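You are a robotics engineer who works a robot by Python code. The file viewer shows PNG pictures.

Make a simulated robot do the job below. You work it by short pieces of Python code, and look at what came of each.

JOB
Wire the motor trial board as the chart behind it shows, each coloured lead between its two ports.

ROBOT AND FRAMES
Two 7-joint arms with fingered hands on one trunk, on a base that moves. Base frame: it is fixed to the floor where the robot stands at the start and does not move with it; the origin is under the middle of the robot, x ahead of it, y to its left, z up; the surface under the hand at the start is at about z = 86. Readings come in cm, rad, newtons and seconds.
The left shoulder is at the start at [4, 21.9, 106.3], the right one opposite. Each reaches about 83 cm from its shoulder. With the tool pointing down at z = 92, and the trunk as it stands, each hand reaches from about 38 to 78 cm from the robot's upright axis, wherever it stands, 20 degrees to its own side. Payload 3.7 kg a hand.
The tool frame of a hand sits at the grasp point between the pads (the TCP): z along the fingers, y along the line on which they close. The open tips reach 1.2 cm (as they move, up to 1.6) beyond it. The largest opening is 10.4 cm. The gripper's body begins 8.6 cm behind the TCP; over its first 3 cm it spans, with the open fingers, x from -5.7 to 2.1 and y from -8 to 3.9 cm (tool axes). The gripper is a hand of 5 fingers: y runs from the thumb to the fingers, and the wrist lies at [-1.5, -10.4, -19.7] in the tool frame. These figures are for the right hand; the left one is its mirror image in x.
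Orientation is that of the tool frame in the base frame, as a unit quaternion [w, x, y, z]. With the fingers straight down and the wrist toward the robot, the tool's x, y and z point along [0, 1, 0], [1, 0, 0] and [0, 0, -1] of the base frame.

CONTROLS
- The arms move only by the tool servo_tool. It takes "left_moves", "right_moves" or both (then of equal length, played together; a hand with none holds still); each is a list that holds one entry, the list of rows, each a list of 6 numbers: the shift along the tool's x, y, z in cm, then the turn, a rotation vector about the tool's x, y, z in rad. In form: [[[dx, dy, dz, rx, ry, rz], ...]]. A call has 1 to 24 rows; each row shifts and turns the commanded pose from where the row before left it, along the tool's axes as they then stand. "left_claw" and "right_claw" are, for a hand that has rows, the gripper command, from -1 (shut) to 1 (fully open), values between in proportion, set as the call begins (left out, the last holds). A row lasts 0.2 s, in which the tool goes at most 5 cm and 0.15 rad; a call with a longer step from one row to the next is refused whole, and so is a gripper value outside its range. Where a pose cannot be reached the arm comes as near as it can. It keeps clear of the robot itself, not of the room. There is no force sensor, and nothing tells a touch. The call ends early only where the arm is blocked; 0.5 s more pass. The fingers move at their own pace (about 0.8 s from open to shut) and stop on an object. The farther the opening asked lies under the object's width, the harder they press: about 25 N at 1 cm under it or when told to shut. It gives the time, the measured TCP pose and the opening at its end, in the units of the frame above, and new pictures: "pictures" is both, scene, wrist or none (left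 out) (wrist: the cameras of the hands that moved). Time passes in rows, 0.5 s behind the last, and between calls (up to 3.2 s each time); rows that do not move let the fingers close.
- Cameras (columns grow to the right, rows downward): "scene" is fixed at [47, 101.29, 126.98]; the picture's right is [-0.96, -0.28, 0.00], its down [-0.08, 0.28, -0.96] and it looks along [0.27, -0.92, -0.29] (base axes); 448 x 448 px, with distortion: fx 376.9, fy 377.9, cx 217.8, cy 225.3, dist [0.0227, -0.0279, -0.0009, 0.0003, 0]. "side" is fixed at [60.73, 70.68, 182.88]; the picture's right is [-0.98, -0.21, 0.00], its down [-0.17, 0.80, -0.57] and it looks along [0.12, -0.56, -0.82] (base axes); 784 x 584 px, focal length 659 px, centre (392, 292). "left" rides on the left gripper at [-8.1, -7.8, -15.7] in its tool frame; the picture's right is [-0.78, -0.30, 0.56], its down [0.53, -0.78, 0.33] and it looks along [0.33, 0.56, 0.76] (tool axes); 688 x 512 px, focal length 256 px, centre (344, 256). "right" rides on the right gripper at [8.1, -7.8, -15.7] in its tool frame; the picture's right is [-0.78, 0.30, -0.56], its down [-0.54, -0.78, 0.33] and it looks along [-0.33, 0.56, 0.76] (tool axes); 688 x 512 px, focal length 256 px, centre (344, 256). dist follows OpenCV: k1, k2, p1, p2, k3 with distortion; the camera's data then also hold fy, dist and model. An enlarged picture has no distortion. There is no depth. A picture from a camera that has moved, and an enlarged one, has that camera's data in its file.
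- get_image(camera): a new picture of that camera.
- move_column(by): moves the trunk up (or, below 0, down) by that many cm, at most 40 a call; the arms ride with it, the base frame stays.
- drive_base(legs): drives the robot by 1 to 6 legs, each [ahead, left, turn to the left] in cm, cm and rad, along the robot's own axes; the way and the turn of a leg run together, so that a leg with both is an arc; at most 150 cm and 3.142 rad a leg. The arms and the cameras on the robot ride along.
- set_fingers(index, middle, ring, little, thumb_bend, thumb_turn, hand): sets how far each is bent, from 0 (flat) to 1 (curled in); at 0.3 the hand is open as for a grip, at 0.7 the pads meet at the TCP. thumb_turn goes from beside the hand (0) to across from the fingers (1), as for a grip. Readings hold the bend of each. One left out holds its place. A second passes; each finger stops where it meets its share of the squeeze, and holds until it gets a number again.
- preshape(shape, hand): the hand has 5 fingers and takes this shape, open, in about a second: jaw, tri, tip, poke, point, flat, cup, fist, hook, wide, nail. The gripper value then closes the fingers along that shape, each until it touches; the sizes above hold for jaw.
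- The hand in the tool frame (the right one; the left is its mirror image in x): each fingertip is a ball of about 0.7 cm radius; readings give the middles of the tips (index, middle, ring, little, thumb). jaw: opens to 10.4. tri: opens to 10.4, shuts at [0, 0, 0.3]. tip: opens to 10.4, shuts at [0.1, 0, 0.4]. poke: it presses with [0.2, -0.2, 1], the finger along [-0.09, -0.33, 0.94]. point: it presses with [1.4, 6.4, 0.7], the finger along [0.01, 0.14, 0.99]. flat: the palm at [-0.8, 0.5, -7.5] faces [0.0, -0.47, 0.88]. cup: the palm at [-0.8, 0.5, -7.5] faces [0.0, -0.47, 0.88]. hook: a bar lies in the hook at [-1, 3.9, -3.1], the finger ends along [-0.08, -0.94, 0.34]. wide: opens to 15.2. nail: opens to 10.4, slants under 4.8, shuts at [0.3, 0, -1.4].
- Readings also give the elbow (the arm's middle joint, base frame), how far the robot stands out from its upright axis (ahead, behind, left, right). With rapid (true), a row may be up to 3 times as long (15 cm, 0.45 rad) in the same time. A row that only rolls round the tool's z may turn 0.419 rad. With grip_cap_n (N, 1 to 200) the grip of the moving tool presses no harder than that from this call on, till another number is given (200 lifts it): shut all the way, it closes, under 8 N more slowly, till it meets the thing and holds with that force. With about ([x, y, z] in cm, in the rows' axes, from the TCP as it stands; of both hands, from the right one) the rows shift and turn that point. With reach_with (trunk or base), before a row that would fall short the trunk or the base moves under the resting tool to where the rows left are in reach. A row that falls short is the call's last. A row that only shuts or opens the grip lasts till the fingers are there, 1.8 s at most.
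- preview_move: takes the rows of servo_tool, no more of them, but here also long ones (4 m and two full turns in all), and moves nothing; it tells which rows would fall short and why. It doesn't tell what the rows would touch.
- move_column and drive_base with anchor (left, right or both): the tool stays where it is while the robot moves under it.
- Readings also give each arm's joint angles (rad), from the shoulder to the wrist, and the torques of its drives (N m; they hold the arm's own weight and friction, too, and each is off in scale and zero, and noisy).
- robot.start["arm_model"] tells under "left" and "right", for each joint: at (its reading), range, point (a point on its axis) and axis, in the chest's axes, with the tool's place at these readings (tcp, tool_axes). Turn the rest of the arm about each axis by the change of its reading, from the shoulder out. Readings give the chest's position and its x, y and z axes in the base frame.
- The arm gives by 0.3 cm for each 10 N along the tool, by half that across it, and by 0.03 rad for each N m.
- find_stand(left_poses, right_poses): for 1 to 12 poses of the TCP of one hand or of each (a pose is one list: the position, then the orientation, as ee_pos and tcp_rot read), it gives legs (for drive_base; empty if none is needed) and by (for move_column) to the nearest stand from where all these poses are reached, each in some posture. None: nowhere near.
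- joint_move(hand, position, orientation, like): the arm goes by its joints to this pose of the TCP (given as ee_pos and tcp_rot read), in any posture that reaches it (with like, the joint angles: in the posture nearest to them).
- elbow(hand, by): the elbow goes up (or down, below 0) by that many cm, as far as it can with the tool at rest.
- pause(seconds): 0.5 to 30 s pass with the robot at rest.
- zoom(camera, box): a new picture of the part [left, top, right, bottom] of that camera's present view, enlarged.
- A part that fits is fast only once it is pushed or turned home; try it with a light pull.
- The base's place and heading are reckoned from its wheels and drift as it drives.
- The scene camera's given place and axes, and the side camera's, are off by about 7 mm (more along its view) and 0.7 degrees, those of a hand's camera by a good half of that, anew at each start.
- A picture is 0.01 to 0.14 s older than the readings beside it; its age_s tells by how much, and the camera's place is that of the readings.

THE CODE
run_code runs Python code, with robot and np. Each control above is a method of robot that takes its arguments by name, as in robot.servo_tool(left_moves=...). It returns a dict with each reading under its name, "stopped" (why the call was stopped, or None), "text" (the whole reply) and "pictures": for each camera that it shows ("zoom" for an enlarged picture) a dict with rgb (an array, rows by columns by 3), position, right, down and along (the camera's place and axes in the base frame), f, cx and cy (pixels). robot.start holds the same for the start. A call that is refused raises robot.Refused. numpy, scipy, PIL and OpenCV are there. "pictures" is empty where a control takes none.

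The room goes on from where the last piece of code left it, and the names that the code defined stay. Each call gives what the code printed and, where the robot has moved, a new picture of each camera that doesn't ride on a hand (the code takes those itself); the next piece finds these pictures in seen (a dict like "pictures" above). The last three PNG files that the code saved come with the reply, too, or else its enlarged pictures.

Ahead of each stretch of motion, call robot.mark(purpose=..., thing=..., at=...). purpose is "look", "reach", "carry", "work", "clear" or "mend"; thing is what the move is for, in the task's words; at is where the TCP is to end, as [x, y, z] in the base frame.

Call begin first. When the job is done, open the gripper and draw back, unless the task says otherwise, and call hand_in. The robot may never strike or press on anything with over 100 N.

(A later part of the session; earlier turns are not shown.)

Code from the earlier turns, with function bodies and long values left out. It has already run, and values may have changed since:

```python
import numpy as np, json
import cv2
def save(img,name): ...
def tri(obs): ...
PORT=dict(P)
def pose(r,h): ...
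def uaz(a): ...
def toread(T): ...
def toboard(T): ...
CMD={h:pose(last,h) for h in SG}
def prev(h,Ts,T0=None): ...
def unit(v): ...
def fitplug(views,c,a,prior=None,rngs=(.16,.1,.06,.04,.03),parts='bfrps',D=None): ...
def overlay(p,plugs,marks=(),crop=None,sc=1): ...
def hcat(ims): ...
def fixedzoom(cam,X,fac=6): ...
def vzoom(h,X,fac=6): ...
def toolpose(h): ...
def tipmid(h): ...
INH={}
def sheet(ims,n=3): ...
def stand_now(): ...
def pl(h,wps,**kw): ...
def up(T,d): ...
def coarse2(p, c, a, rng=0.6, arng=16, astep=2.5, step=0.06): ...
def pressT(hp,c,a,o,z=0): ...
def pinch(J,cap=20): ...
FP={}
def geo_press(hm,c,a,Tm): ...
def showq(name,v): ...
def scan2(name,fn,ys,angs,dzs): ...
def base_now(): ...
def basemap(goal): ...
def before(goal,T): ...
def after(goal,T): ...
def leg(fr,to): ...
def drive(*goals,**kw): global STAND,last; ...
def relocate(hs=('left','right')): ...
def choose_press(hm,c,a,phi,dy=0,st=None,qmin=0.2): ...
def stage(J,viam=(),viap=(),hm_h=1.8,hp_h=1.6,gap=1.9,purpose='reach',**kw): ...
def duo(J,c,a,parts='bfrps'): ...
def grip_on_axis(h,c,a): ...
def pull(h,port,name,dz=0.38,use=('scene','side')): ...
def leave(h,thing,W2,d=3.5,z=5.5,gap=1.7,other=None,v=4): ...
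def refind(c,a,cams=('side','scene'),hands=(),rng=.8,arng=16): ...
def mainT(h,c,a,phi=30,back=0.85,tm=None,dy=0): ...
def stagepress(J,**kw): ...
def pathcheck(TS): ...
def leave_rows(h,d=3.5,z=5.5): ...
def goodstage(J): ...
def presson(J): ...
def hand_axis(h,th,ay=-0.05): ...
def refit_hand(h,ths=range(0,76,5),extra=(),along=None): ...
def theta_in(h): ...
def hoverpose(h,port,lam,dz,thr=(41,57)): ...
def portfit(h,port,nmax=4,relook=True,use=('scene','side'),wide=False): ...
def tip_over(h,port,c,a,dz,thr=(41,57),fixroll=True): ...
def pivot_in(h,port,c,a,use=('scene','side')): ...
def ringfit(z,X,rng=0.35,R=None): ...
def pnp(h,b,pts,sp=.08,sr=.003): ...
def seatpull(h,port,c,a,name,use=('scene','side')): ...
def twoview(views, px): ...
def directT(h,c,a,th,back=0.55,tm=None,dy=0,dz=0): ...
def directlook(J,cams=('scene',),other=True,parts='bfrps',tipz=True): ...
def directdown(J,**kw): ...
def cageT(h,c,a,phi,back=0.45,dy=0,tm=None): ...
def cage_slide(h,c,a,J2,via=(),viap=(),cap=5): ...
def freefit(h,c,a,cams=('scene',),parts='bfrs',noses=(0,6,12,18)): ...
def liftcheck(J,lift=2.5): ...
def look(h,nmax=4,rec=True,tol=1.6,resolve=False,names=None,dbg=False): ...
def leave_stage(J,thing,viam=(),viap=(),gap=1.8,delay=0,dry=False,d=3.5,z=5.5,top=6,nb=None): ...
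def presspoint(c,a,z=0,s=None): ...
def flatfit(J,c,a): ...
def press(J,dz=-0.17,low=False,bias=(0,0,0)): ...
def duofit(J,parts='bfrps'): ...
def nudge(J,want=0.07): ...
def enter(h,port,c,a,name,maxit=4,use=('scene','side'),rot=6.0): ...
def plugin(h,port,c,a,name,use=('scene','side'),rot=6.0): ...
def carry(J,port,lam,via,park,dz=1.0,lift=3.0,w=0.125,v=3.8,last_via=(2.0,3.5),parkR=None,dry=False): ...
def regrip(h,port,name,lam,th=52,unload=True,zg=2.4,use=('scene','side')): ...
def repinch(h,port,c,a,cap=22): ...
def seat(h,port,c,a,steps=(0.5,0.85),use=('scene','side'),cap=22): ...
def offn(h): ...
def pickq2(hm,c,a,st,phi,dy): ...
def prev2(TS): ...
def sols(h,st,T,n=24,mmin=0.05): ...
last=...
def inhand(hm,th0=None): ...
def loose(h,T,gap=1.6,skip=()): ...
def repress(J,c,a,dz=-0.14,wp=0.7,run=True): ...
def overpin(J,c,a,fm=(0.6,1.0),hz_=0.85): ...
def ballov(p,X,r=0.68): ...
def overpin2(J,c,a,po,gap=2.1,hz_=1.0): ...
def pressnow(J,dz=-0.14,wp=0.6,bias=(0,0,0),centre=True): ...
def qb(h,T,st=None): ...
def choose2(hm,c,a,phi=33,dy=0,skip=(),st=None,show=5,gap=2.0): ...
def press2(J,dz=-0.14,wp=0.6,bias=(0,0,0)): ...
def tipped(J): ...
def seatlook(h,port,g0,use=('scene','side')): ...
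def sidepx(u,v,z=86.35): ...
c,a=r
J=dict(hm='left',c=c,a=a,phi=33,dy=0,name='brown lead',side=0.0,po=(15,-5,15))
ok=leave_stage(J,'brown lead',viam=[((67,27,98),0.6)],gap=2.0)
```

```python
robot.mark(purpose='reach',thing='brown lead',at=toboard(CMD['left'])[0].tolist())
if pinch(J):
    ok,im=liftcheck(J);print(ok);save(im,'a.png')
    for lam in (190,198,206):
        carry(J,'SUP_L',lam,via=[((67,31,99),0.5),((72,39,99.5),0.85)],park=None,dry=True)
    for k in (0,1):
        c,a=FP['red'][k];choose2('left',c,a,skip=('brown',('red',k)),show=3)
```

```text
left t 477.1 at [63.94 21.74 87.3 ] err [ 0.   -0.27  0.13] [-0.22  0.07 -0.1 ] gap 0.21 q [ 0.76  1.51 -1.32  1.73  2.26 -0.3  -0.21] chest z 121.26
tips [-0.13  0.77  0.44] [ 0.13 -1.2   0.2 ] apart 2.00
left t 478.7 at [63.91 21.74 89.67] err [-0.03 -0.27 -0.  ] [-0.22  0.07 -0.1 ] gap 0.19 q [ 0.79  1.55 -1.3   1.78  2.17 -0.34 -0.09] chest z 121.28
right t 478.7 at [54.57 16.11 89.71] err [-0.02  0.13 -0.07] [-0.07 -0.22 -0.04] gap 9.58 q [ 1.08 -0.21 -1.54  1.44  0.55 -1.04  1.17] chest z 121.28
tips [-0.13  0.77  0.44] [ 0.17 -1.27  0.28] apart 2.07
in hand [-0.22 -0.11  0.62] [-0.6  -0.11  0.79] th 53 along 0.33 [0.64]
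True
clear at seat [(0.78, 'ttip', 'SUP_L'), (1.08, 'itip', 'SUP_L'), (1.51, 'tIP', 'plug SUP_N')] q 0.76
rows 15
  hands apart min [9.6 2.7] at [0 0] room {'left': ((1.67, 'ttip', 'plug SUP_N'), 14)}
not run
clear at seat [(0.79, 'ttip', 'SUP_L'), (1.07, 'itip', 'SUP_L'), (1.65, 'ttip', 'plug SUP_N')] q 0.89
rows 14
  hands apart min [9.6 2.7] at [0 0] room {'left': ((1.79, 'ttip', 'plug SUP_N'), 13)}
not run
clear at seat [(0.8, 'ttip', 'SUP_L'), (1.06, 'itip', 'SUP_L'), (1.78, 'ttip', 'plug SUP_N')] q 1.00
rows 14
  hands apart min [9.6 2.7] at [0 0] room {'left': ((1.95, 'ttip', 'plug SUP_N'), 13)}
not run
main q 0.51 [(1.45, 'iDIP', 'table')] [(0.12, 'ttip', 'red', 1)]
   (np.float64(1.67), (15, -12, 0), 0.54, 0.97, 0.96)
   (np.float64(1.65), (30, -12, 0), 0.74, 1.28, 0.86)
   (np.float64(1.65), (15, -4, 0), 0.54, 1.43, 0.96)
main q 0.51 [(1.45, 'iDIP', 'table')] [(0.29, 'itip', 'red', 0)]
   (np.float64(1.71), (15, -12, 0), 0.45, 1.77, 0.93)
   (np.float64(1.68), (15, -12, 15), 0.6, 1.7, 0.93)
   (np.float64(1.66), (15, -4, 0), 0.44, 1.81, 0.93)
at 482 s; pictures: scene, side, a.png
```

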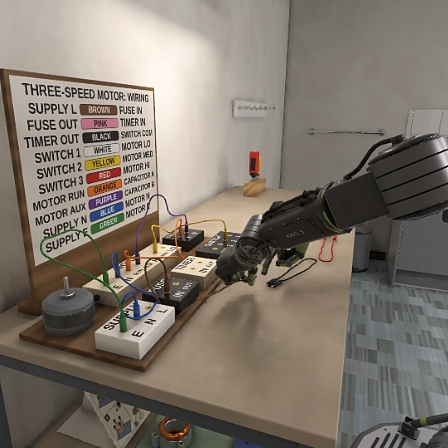

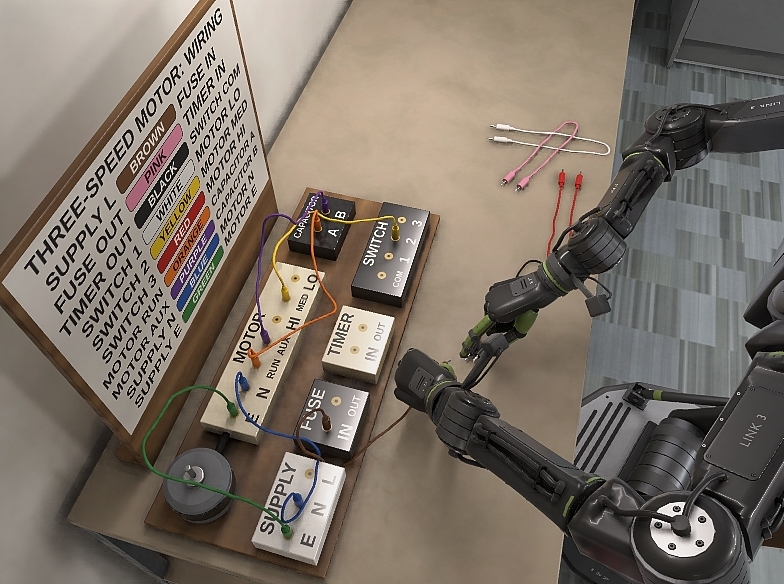

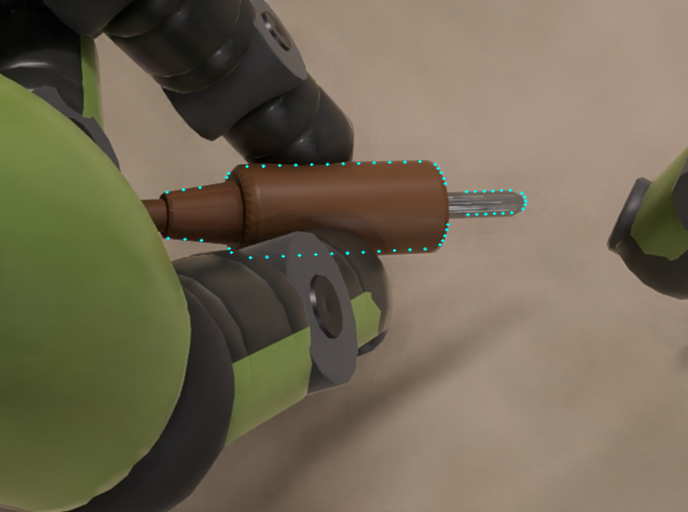

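```python
c,a=FP['red'][1];JR=dict(hm='left',c=c,a=a,phi=33,dy=0,name='red lead',side=-0.05,po=(15,-12,10))
Tp=pressT('right',c,a,JR['po']);Pk=up(Tp,[-0.5,-3,8]);Cp=toboard(CMD['right']);print(Pk[0],qb('right',Pk))
print(prev('right',pl('right',[Pk,up(Tp,3),up(Tp,-0.2)]))[:200])
if carry(J,'SUP_L',204,via=[((67,31,99),0.5),((72,39,99.5),0.85)],park=Pk[0]-Cp[0],parkR=Pk[1]):
    c,a,im=portfit('left','SUP_L');save(im,'a.png');print(offn('left'))
```

```text
[ 37.7  -35.64  93.24] 0.4831890484431445
every row is in reach
right fingertips at the last pose, as now bent (base frame): [[44.1, -29.2, 86.7], [37.2, -34.2, 90.4], [37.4, -35.9, 90.7], [37.5, -37.1, 90.8], [40.6, -30.2, 88.7]]
clear at seat [(0.8, 'ttip', 'SUP_L'), (1.06, 'itip', 'SUP_L'), (1.74, 'ttip', 'plug SUP_N')] q 0.98
rows 14
  hands apart min [11.1  4.7] at [0 0] room {'left': ((1.9, 'ttip', 'plug SUP_N'), 13), 'right': ((5.57, 'mDIP', 'table'), 0)}
left t 491.9 at [78.47 42.36 95.02] err [ 0.05 -0.2   0.19] [ 0.06 -0.03 -0.04] gap 0.18 q [ 1.14  1.58 -1.49  1.36  2.36 -0.4  -1.71] chest z 121.12
right t 491.9 at [ 38.02 -34.82  93.49] err [-0.02  0.12  0.1 ] [-0.09  0.14  0.01] gap 9.58 q [ 1.33  1.41 -1.7   2.04  1.67 -0.42 -0.16] chest z 121.12
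tips [-0.06  0.67  0.34] [ 0.33 -1.2   0.35] apart 1.91
look left 3 -> 4 shift [ 0.12 -0.08  0.03] [-0.02 -0.01 -0.07] rms 0.40
in hand [-0.15 -0.13  0.66] [-0.59 -0.12  0.8 ] th 54 off [-0.04  0.18 -0.01] along 0.40 [0.36 0.46 0.23] 
 tip-port [-0.01  0.05  1.1 ] axis [-0.01  0.05 -1.  ]
-0.03944065184766013
at 492 s; pictures: scene, side, a.png
```

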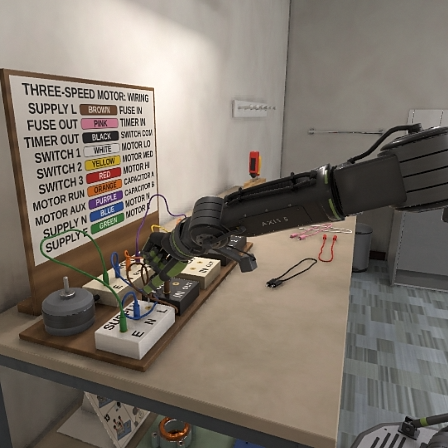

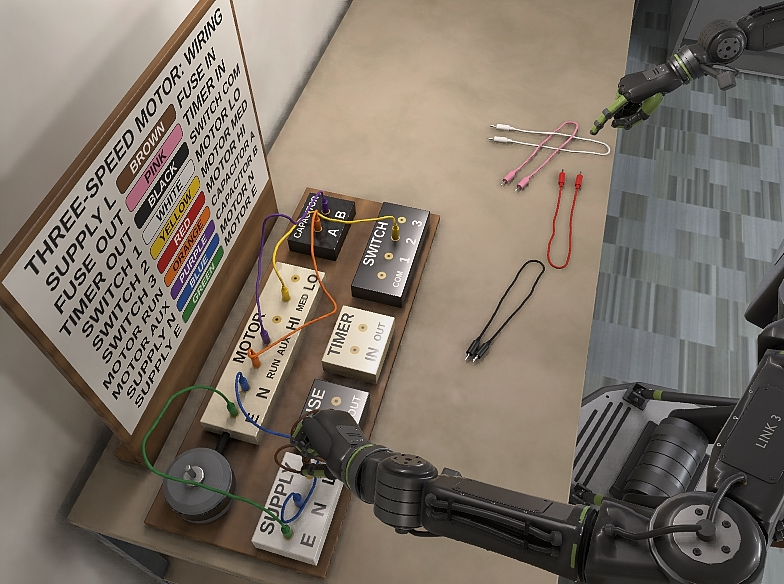

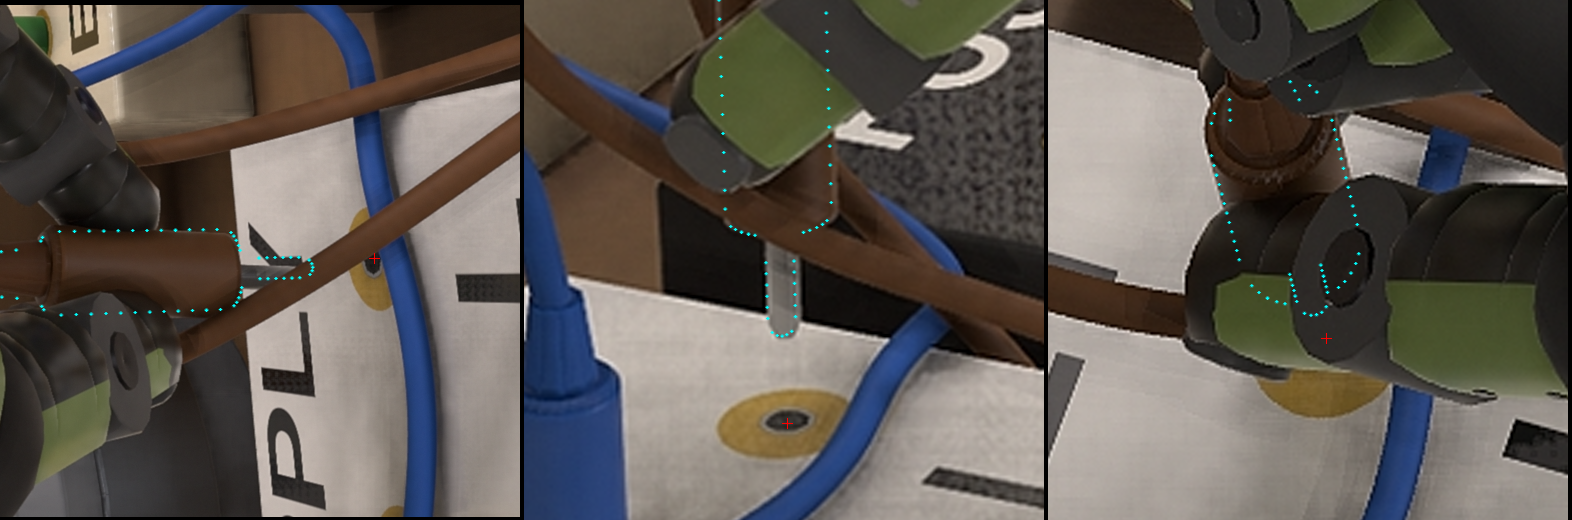

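```python
P_=PORT['SUP_L'];zl=vzoom('left',P_+[0,0,1.2],5.5);zc=fixedzoom('scene',P_+[0,0,1.2]);zs=fixedzoom('side',P_+[0,0,1.2])
def grid(p,sc=1):
    im=cv2.resize(p['rgb'],None,fx=sc,fy=sc,interpolation=cv2.INTER_CUBIC).copy();H,W=p['rgb'].shape[:2]
    for u in range(0,W,50): cv2.line(im,(int(u*sc),0),(int(u*sc),8),(255,255,0),1);cv2.putText(im,str(u),(int(u*sc)+2,20),0,0.4,(255,255,0),1)
    for v in range(50,H,50): cv2.line(im,(0,int(v*sc)),(8,int(v*sc)),(255,255,0),1);cv2.putText(im,str(v),(10,int(v*sc)+4),0,0.4,(255,255,0),1)
    return im
save(hcat([grid(zl),grid(zc),grid(zs)]),'a.png')
```

```text
at 492 s; pictures: a.png
```

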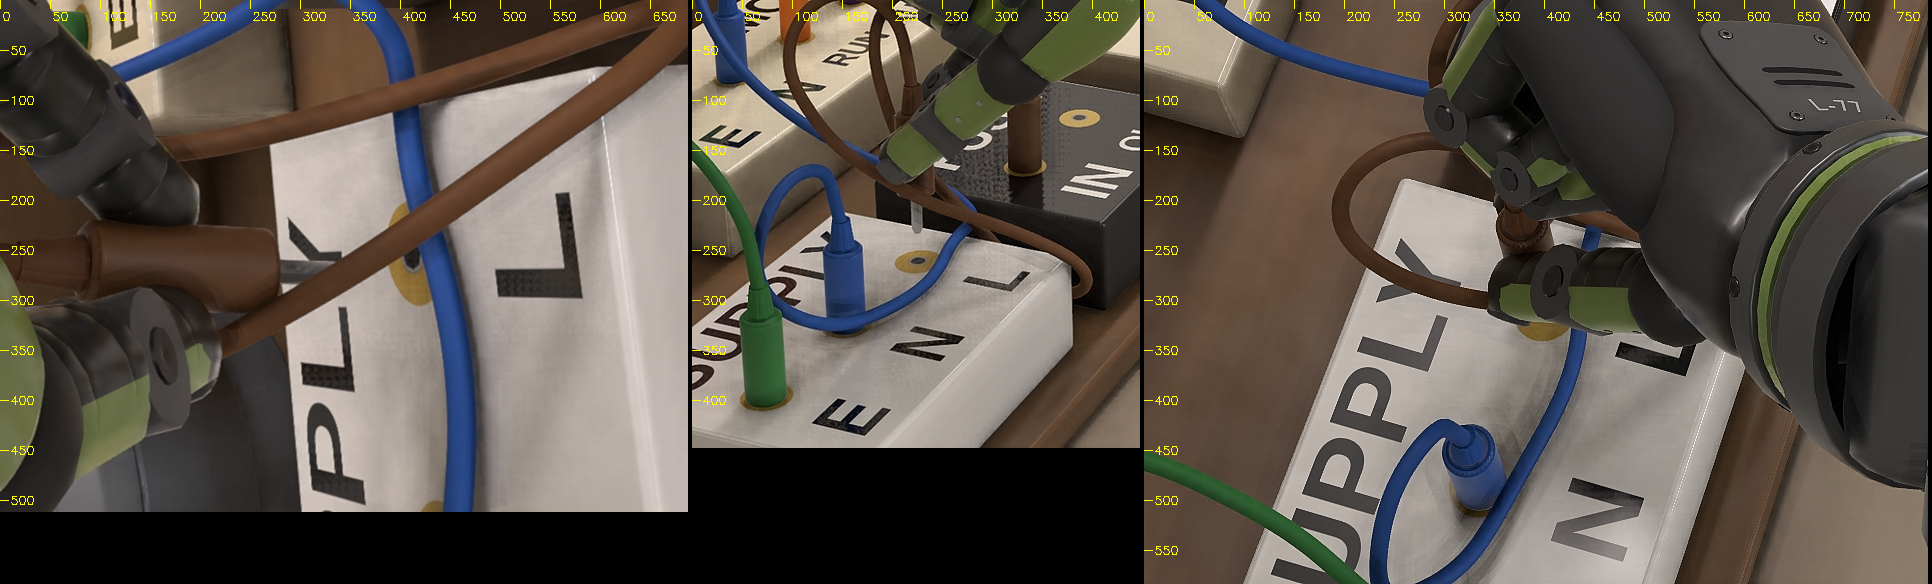

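```python
def cordtri(p1,poly1,p2,pts2):
    out=[]
    poly=np.array(poly1,float);S=np.vstack([np.linspace(a_,b_,30) for a_,b_ in zip(poly,poly[1:])])
    for uv in pts2:
        r=[tri([(p1,*s),(p2,*uv)]) for s in S];X,e=min(r,key=lambda t:t[1][0]);out.append(X);print(uv,X-P_,e)
    return out
cordtri(zl,[(150,380),(230,335),(330,277),(420,222),(520,157),(600,95)],zc,[(180,173),(208,188),(240,201),(270,213),(310,232)])
print();cordtri(zl,[(400,60),(412,190),(440,270),(458,380),(458,500)],zc,[(272,228),(258,255),(245,280),(225,302)])
```

```text
(180, 173) [0.81 1.26 3.66] [0.0, 0.0]
(208, 188) [0.05 0.89 3.08] [0.0, 0.0]
(240, 201) [-0.86  0.52  2.58] [0.0, 0.0]
(270, 213) [-1.72  0.16  2.12] [0.01, 0.01]
(310, 232) [-2.82 -0.42  1.32] [0.0, 0.0]

(272, 228) [-0.54 -2.29  0.15] [0.0, 0.0]
(258, 255) [-1.15 -0.01  0.43] [0.0, 0.0]
(245, 280) [-1.8   2.23  0.83] [0.0, 0.0]
(225, 302) [-1.46  3.07  0.6 ] [0.13, 0.13]
at 492 s; pictures: none, as the robot has not moved
```

```python
ok,c,a,ims=enter('left','SUP_L',c,a,'brown lead');print(ok,offn('left'));save(sheet(ims[-2:],1),'a.png')
```

```text
left t 492.6 at [78.42 42.33 94.06] err [-0.03 -0.11  0.07] [ 0.05  0.13 -0.15] gap 0.18 q [ 1.13  1.57 -1.51  1.35  2.42 -0.39 -1.77] chest z 121.12
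look left 3 -> 3 shift [ 0.13 -0.    0.08] [ 0.04 -0.01 -0.07] rms 0.26
in hand [-1.22 -0.82  0.53] [-0.18 -0.06  0.98] th 80 off [-1.31 -0.54 -0.27] along 0.47 [0.3  0.43 0.36] 
 tip-port [ 0.03  0.65 -0.08] axis [ 0.41  0.17 -0.89]
not aligned
None -1.340557245453151
at 493 s; pictures: scene, side, a.png
```

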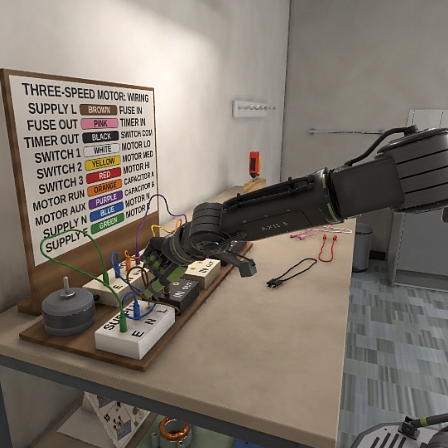

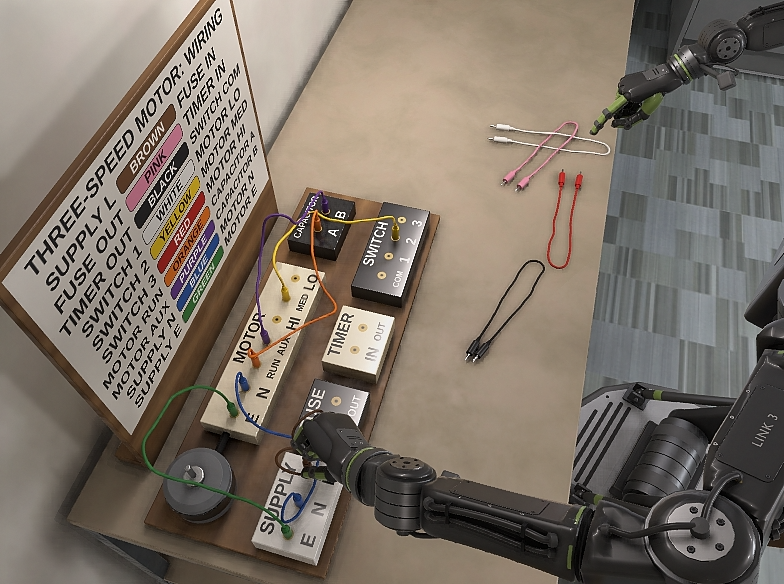

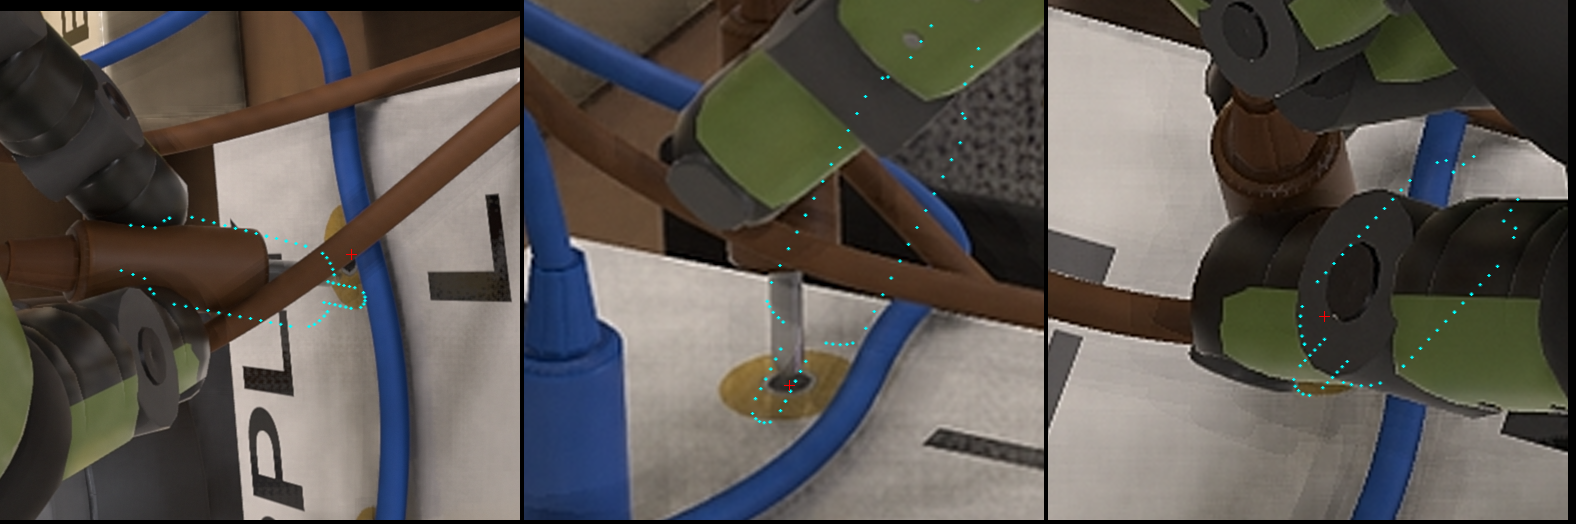

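```python
def tightfit(h,port,inh,use=('scene','side'),relook=False):
    if relook: look(h,3,tol=1.2)
    T=toolpose(h);cw=T[0]+T[1]@inh[0];aw=T[1]@inh[1];mid=(cw+PORT[port])/2
    ex=[fixedzoom(k,mid) for k in use];z=vzoom(h,cw+aw,5.5)
    pr=lambda cc,aa:np.r_[(cc-cw)/0.25,(aa-aw)/0.12];res=[]
    c1,a1=coarse2(z,cw,aw,.3,8)
    for c0,a0 in ((cw,aw),(c1,a1)): res.append(fitplug([z]+ex,c0,a0,prior=pr,rngs=(.1,.06,.04,.03)))
    c,a,inl=max(res,key=lambda r:r[2].sum())
    INH[h]=(T[1].T@(c-T[0]),T[1].T@a);d=INH[h][0]-tipmid(h);at=INH[h][1]
    print('in hand',INH[h][0],at,'th %.0f'%theta_in(h),'off',d-(d@at)*at,'along %.2f'%(d@at),inl,'\n tip-port',c+2.75*a-PORT[port],'axis',a)
    return c,a,hcat([overlay(p,[(c,a)],[PORT[port]],crop=(mid,260),sc=s) for p,s in zip([z]+ex,(1,3,2.5))])
inh0=(np.array([-0.15,-0.13,0.66]),unit(np.array([-0.59,-0.12,0.8])))
c,a,im=tightfit('left','SUP_L',inh0);save(cv2.resize(im,None,fx=1.25,fy=1.25),'a.png')
```

```text
in hand [-0.13 -0.13  0.63] [-0.59 -0.19  0.79] th 53 off [-0.08  0.2  -0.01] along 0.39 [0.44 0.51 0.28] 
 tip-port [-0.12  0.28  0.27] axis [-0.04  0.11 -0.99]
at 493 s; pictures: a.png
```

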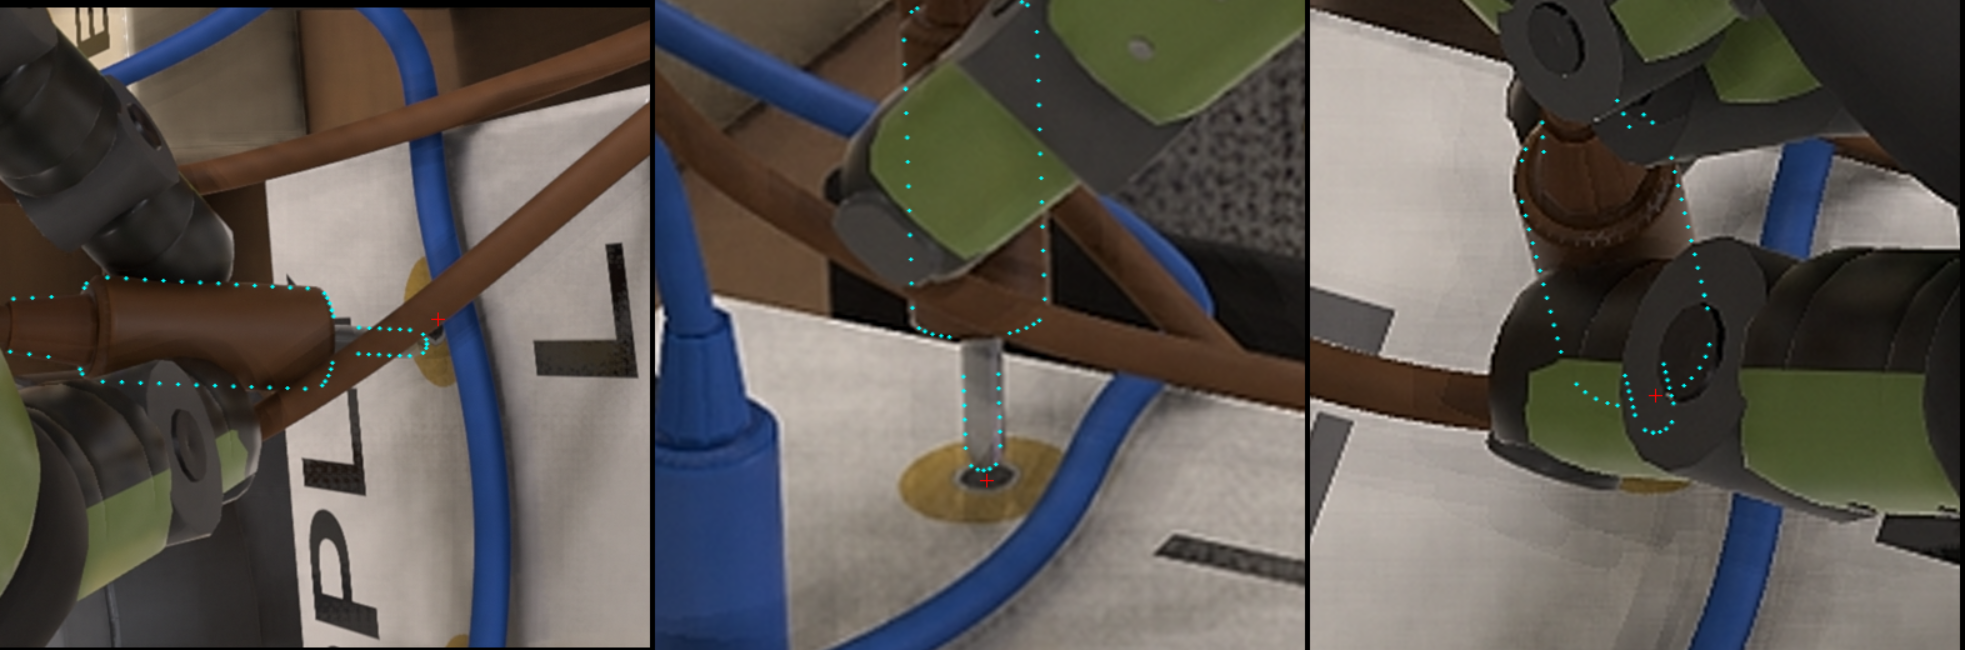

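```python
portfit_wide=portfit
def portfit_tight(h,port,nmax=4,relook=True,use=('scene','side'),wide=False): return tightfit(h,port,INH[h],use,relook)
portfit=portfit_tight
ok,c,a,ims=enter('left','SUP_L',c,a,'brown lead');print(ok,offn('left'));save(sheet(ims[-2:],1),'a.png')
```

```text
left t 493.3 at [78.42 42.31 94.1 ] err [-0.03 -0.16  0.06] [ 0.24 -0.   -0.2 ] gap 0.18 q [ 1.11  1.58 -1.53  1.32  2.79 -0.39 -2.07] chest z 121.12
look left 3 -> 3 shift [0.18 0.03 0.09] [ 0.02 -0.02  0.03] rms 0.27
in hand [-0.11 -0.12  0.65] [-0.59 -0.19  0.78] th 53 off [-0.06  0.21  0.01] along 0.39 [0.38 0.61 0.25] 
 tip-port [-0.03 -0.04  0.28] axis [-0.01  0.02 -1.  ]
left t 494.0 at [78.51 42.29 93.57] err [ 0.04 -0.22  0.26] [ 0.24  0.04 -0.22] gap 0.18 q [ 1.1   1.57 -1.54  1.31  2.84 -0.39 -2.12] chest z 121.12
look left 3 -> 3 shift [0.08 0.01 0.03] [-0.    0.01 -0.1 ] rms 0.26
in hand [-0.07 -0.09  0.67] [-0.59 -0.21  0.78] th 53 off [-0.03  0.24  0.05] along 0.37 [0.26 0.48 0.28] 
 tip-port [ 0.03  0.   -0.3 ] axis [-0.02  0.04 -1.  ]
True 0.006453379495223934
at 494 s; pictures: scene, side, a.png
```

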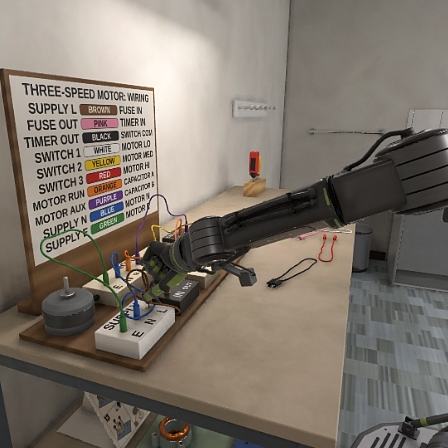

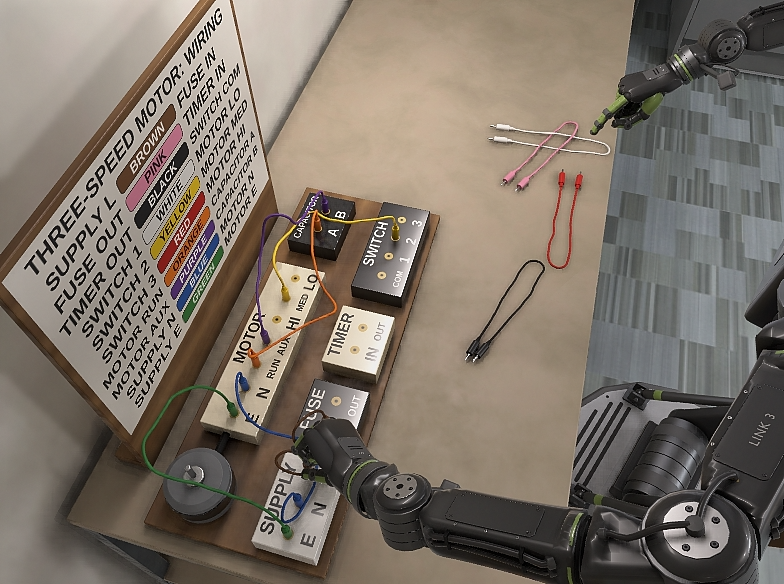

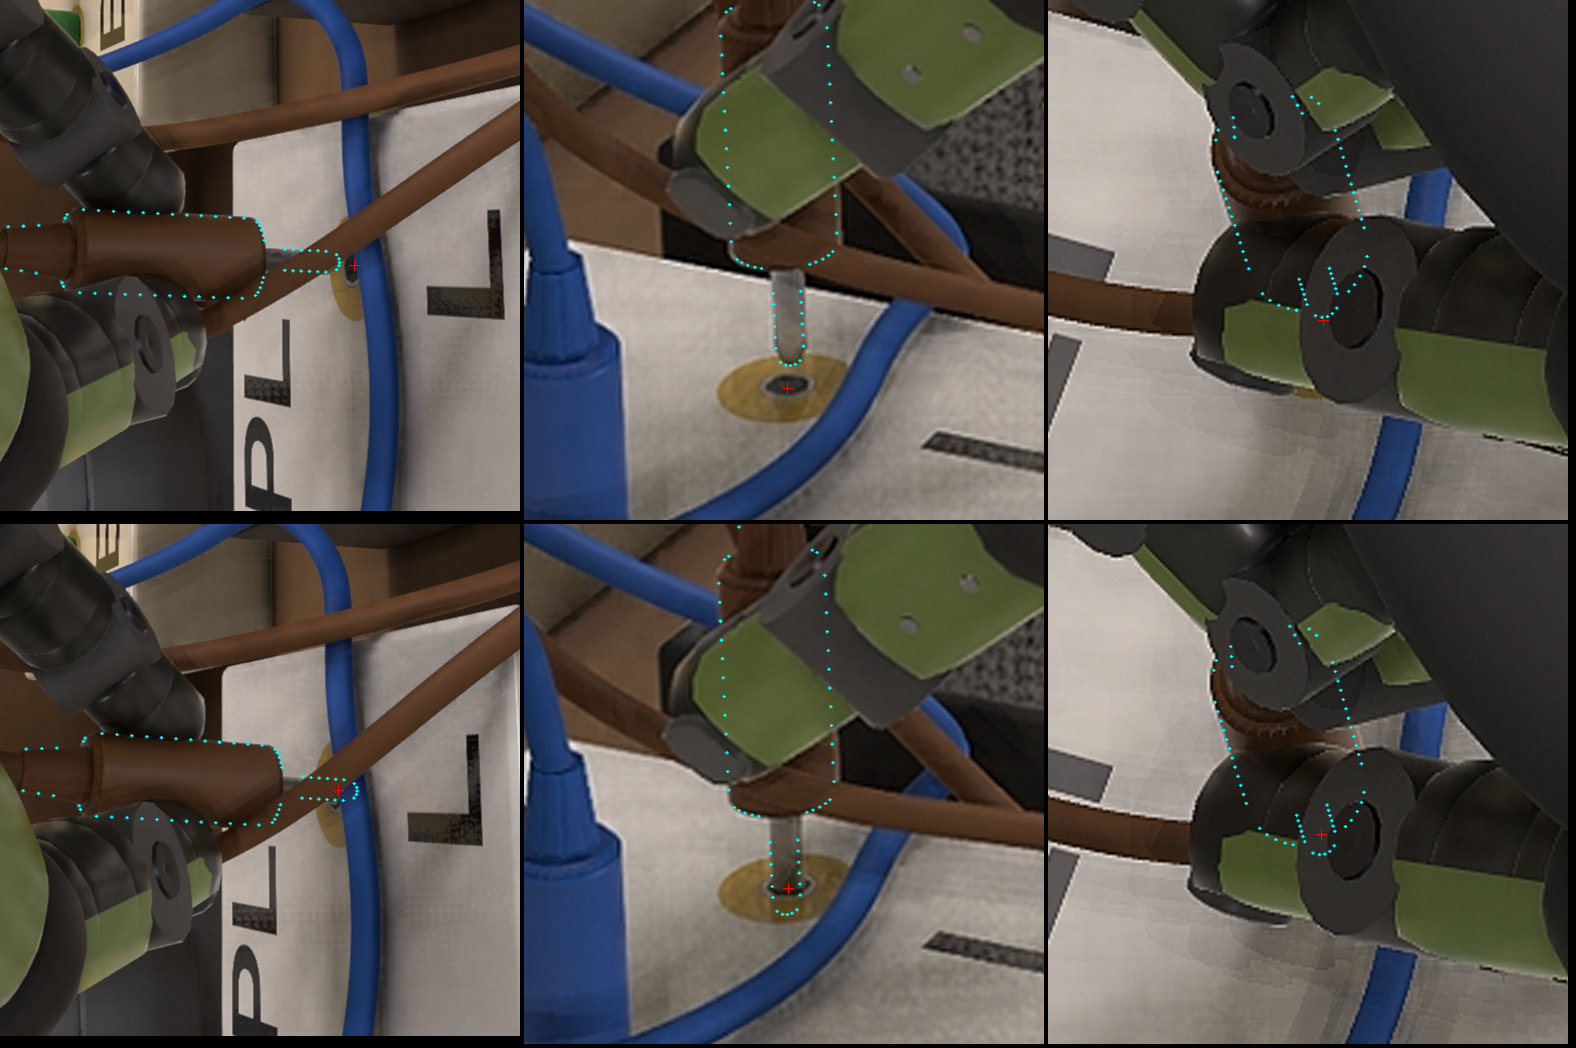

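```python
C=toboard(CMD['left']);t=prev('left',[toread(up(C,-z)) for z in (.5,1,1.5,2,2.6)]);print(t[:200],last['left_elbow'])
sols('left',stand_now(),toread(up(C,-2)),n=24,mmin=0.3)
if not t.startswith('every'):
    robot.mark(purpose='work',thing='brown lead into SUPPLY L',at=C[0].tolist())
    last=robot.elbow(hand='left',by=-7);print(last['stopped'],last['left_elbow'],last['left_joint angles'],pose(last,'left')[0]-CMD['left'][0])
    c,a,im=tightfit('left','SUP_L',INH['left'],relook=True);save(im,'a.png')
    print(prev('left',[toread(up(C,-z)) for z in (.5,1,1.5,2,2.6)])[:100])
```

```text
every row is in reach
left fingertips at the last pose, as now bent (base frame): [[78.9, 41.8, 90.5], [75.4, 42.2, 95.8], [76.0, 43.1, 97.3], [76.5, 43.5, 98.4], [78.4, 43.7, 90.6]] [36.74, 51.37, 120.13]
    [ 1.23  0.34  1.75  1.25 -0.3  -1.66 -2.58] elbow [ 31.  34. 111.] 0.35
    [ 1.08  0.33  1.59  1.25 -0.07 -1.69 -2.43] elbow [ 30.  34. 107.] 0.32
    [ 0.92  0.34  1.42  1.25  0.15 -1.68 -2.27] elbow [ 27.  34. 104.] 0.33
    [ 0.77  0.37  1.26  1.25  0.38 -1.64 -2.11] elbow [ 24.  35. 101.] 0.37
    [ 0.62  0.43  1.1   1.25  0.59 -1.56 -1.97] elbow [21. 37. 99.] 0.44
    [ 0.48  0.5   0.95  1.25  0.79 -1.46 -1.85] elbow [17. 39. 98.] 0.54
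    [ 0.34  0.6   0.8   1.25  0.98 -1.34 -1.75] elbow [14. 41. 98.] 0.67
    [ 0.22  0.71  0.66  1.25  1.17 -1.2  -1.67] elbow [10. 43. 99.] 0.81
    [ 0.1   0.83  0.53  1.25  1.35 -1.05 -1.62] elbow [  8.  46. 101.] 0.96
    [-0.    0.96  0.39  1.25  1.55 -0.89 -1.59] elbow [  6.  48. 104.] 1.12
    [-0.09  1.1   0.25  1.25  1.77 -0.73 -1.61] elbow [  5.  50. 107.] 1.06
    [-0.16  1.25  0.1   1.25  2.05 -0.58 -1.7 ] elbow [  4.  52. 111.] 0.82
    [-0.15  1.4  -0.12  1.25  2.42 -0.46 -1.89] elbow [  5.  53. 115.] 0.44
    [1.67 0.52 2.23 1.25 2.23 1.39 0.17] elbow [ 30.  39. 123.] 0.34
    [1.53 0.44 2.07 1.25 2.42 1.5  0.28] elbow [ 32.  37. 119.] 0.44
    [ 0.62  0.43  1.1   1.25 -2.55  1.56  1.17] elbow [21. 37. 99.] 0.31
    [ 0.48  0.5   0.95  1.25 -2.35  1.46  1.29] elbow [17. 39. 98.] 0.51
    [ 0.34  0.6   0.8   1.25 -2.16  1.34  1.39] elbow [14. 41. 98.] 0.67
    [ 0.22  0.71  0.66  1.25 -1.98  1.2   1.47] elbow [10. 43. 99.] 0.81
    [ 0.1   0.83  0.53  1.25 -1.79  1.05  1.53] elbow [  8.  46. 101.] 0.96
    [-0.    0.96  0.39  1.25 -1.59  0.89  1.55] elbow [  6.  48. 104.] 1.12
    [-0.09  1.1   0.25  1.25 -1.37  0.73  1.53] elbow [  5.  50. 107.] 1.06
    [-0.16  1.25  0.1   1.25 -1.1   0.58  1.44] elbow [  4.  52. 111.] 0.99
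    [-0.15  1.4  -0.12  1.25 -0.72  0.46  1.25] elbow [  5.  53. 115.] 1.00
    [ 0.66  1.53 -1.15  1.25 -0.19  0.39  0.9 ] elbow [  7.  53. 119.] 1.04
at 494 s; pictures: scene, side
```

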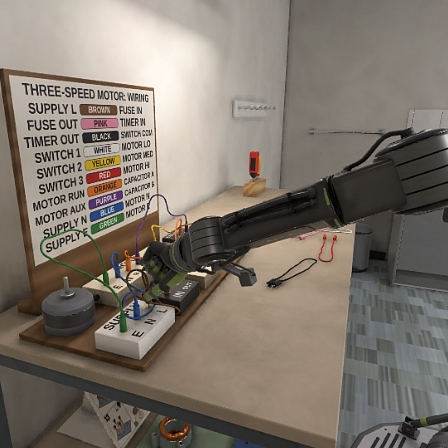

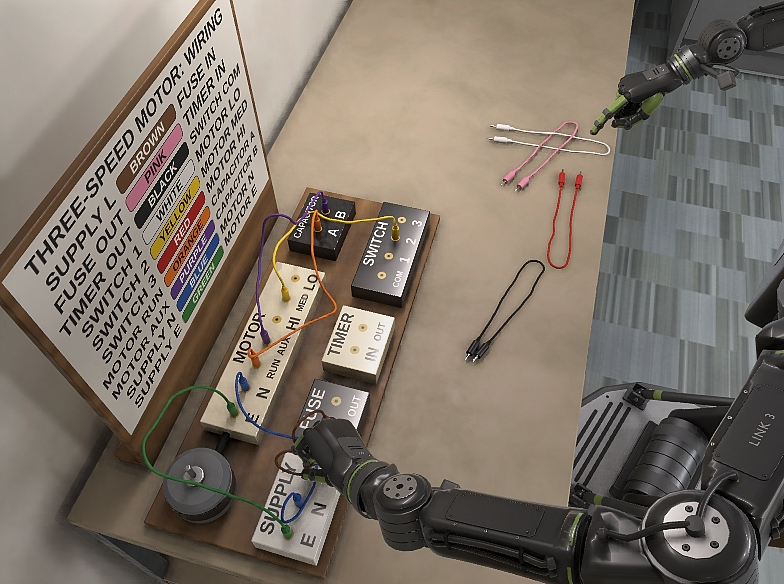

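```python
ok,c,a=seatpull('left','SUP_L',c,a,'brown lead')
```

```text
left t 499.1 at [78.23 42.46 92.55] err [-0.09 -0.29  0.83] [ 0.   -0.3  -0.03] gap 0.03 q [ 2.25  1.62 -2.58  1.33  2.56 -0.43 -1.89] chest z 118.21
look left 3 -> 3 shift [0.08 0.06 0.14] [-0.08  0.01 -0.14] rms 0.44
  gap 0.47 top leans [ 2.1 -2.4] [0.45 0.57 0.34] off [ 0.08 -0.09 -0.01] along 0.03 read-cmd [-0.09 -0.29  0.83] fgap 0.03 | others [(np.float64(0.29), np.float64(0.23)), (np.float64(-0.09), np.float64(0.18)), (np.float64(0.09), np.float64(0.41)), (np.float64(0.27), np.float64(0.32)), (np.float64(0.47), np.float64(0.45)), (np.float64(0.47), np.float64(0.45)), (np.float64(0.79), np.float64(0.18))]
left t 500.0 at [78.15 42.36 92.07] err [-0.02 -0.58  1.2 ] [-0.3  -0.76 -0.26] gap 0.03 q [ 2.18  1.6  -2.56  1.31  2.73 -0.41 -2.04] chest z 118.3
look left 2 -> 2 shift [0.11 0.1  0.05] [-0.04  0.   -0.02] rms 0.29
  gap 0.46 top leans [ 1.1 -4.9] [0.39 0.27 0.27] off [-0.01 -0.1  -0.01] along -0.27 read-cmd [-0.03 -0.58  1.2 ] fgap 0.03 | others [(np.float64(-0.03), np.float64(0.23)), (np.float64(-0.02), np.float64(0.3)), (np.float64(0.15), np.float64(0.18)), (np.float64(0.31), np.float64(0.34)), (np.float64(0.46), np.float64(0.39)), (np.float64(0.58), np.float64(0.34)), (np.float64(0.72), np.float64(0.25))]
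  force [-85.47  21.06  67.55]
gap 0.46 ['CAP_B', 'M_AUX', 'M_RUN', 'CAP_A', 'SUP_E', 'M_E', 'SW_2', 'M_MED', 'SUP_N', 'M_N', 'FUSE_IN']
at 500 s; pictures: scene, side, a.png
```

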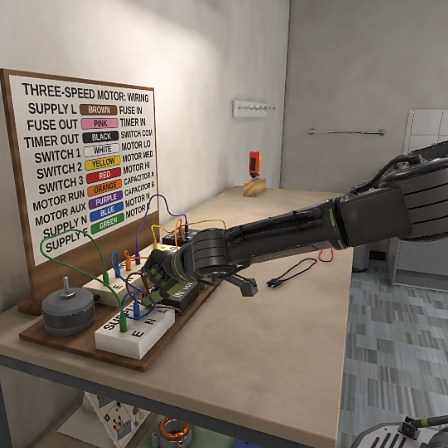

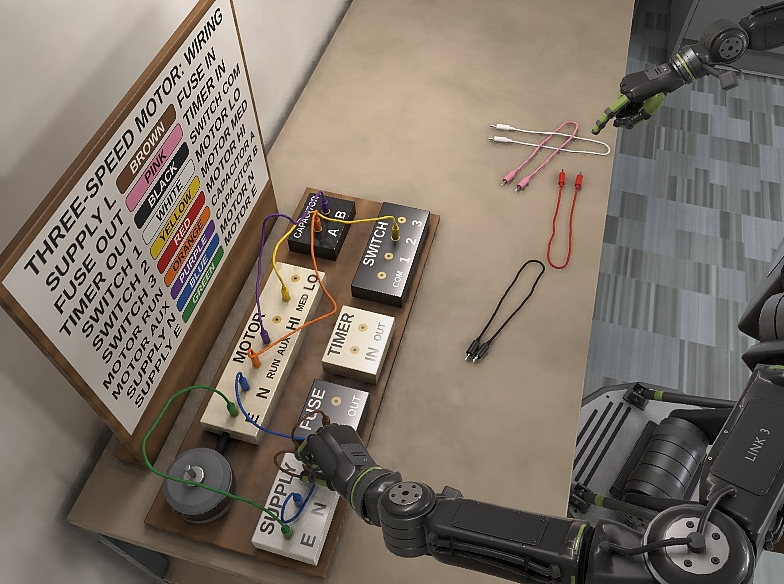

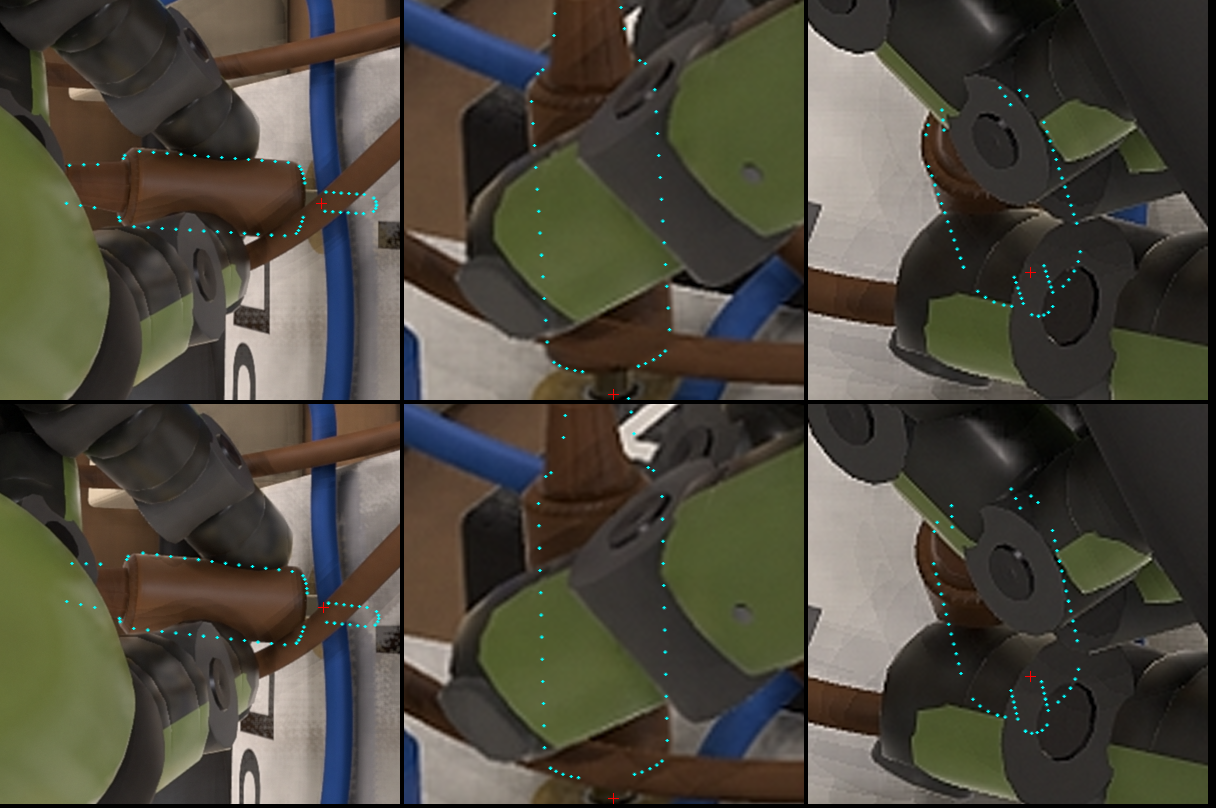

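```python
gap,c,a,im=regrip('left','SUP_L','brown lead',200,zg=2.45)
print(last['left_elbow'])
last=robot.elbow(hand='left',by=-10);print(last['stopped'],last['left_elbow'],last['left_joint angles'],pose(last,'left')[0]-CMD['left'][0],last['chest position'])
gap,c,a,im2=seatlook('left','SUP_L',0.45)
P_=PORT['SUP_L'];zl=vzoom('left',P_+[0,0,1.2],5.5);zc=fixedzoom('scene',P_+[0,0,1.2]);zs=fixedzoom('side',P_+[0,0,1.2])
save(sheet([im2,hcat([grid(zl),grid(zc),grid(zs)])],1),'a.png')
```

```text
left t 500.8 at [78.15 42.46 92.29] err [0.   0.1  0.12] [-0.11  0.06  0.04] gap 0.0 q [ 2.17  1.62 -2.5   1.35  2.56 -0.42 -1.89] chest z 118.17
left t 502.9 at [78.38 42.41 93.07] err [-0.1  -0.12 -0.04] [-0.22 -0.11 -0.13] gap 1.95 q [ 2.13  1.58 -2.41  1.35  2.21 -0.51 -1.66] chest z 118.18
look left 5 -> 5 shift [0.13 0.01 0.06] [-0.    0.01 -0.1 ] rms 0.39
look left 4 -> 4 shift [0.12 0.01 0.07] [ 0.01 -0.03 -0.09] rms 0.18
  gap 0.51 top leans [ 1.2 -0.5] [0.66 0.41 0.61] off [ 0.07  0.04 -0.  ] along 0.54 read-cmd [-0.1  -0.12 -0.05] fgap 1.95 | others [(np.float64(0.21), np.float64(0.5)), (np.float64(-0.13), np.float64(0.27)), (np.float64(0.21), np.float64(0.5)), (np.float64(0.21), np.float64(0.48)), (np.float64(0.51), np.float64(0.66)), (np.float64(0.52), np.float64(0.57)), (np.float64(0.76), np.float64(0.34))]
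  tips - port [-0.04 -0.07  2.4 ]
[36.09, 51.5, 117.43]
None [36.09, 51.5, 117.43] [2.133, 1.585, -2.407, 1.351, 2.206, -0.511, -1.662] [-0.02 -0.09  0.11] [9.43, 4.63, 118.18]
look left 3 -> 3 shift [ 0.09  0.01 -0.01] [-0.    0.01  0.07] rms 0.35
  gap 0.53 top leans [ 1.2 -0.5] [0.68 0.34 0.55] off [ 0.03  0.05 -0.  ] along 0.55 read-cmd [-0.02 -0.09  0.1 ] fgap 1.62 | others [(np.float64(0.22), np.float64(0.43)), (np.float64(-0.13), np.float64(0.23)), (np.float64(0.22), np.float64(0.45)), (np.float64(0.23), np.float64(0.41)), (np.float64(0.53), np.float64(0.68)), (np.float64(0.54), np.float64(0.66)), (np.float64(0.79), np.float64(0.3))]
at 503 s; pictures: scene, side, a.png
```

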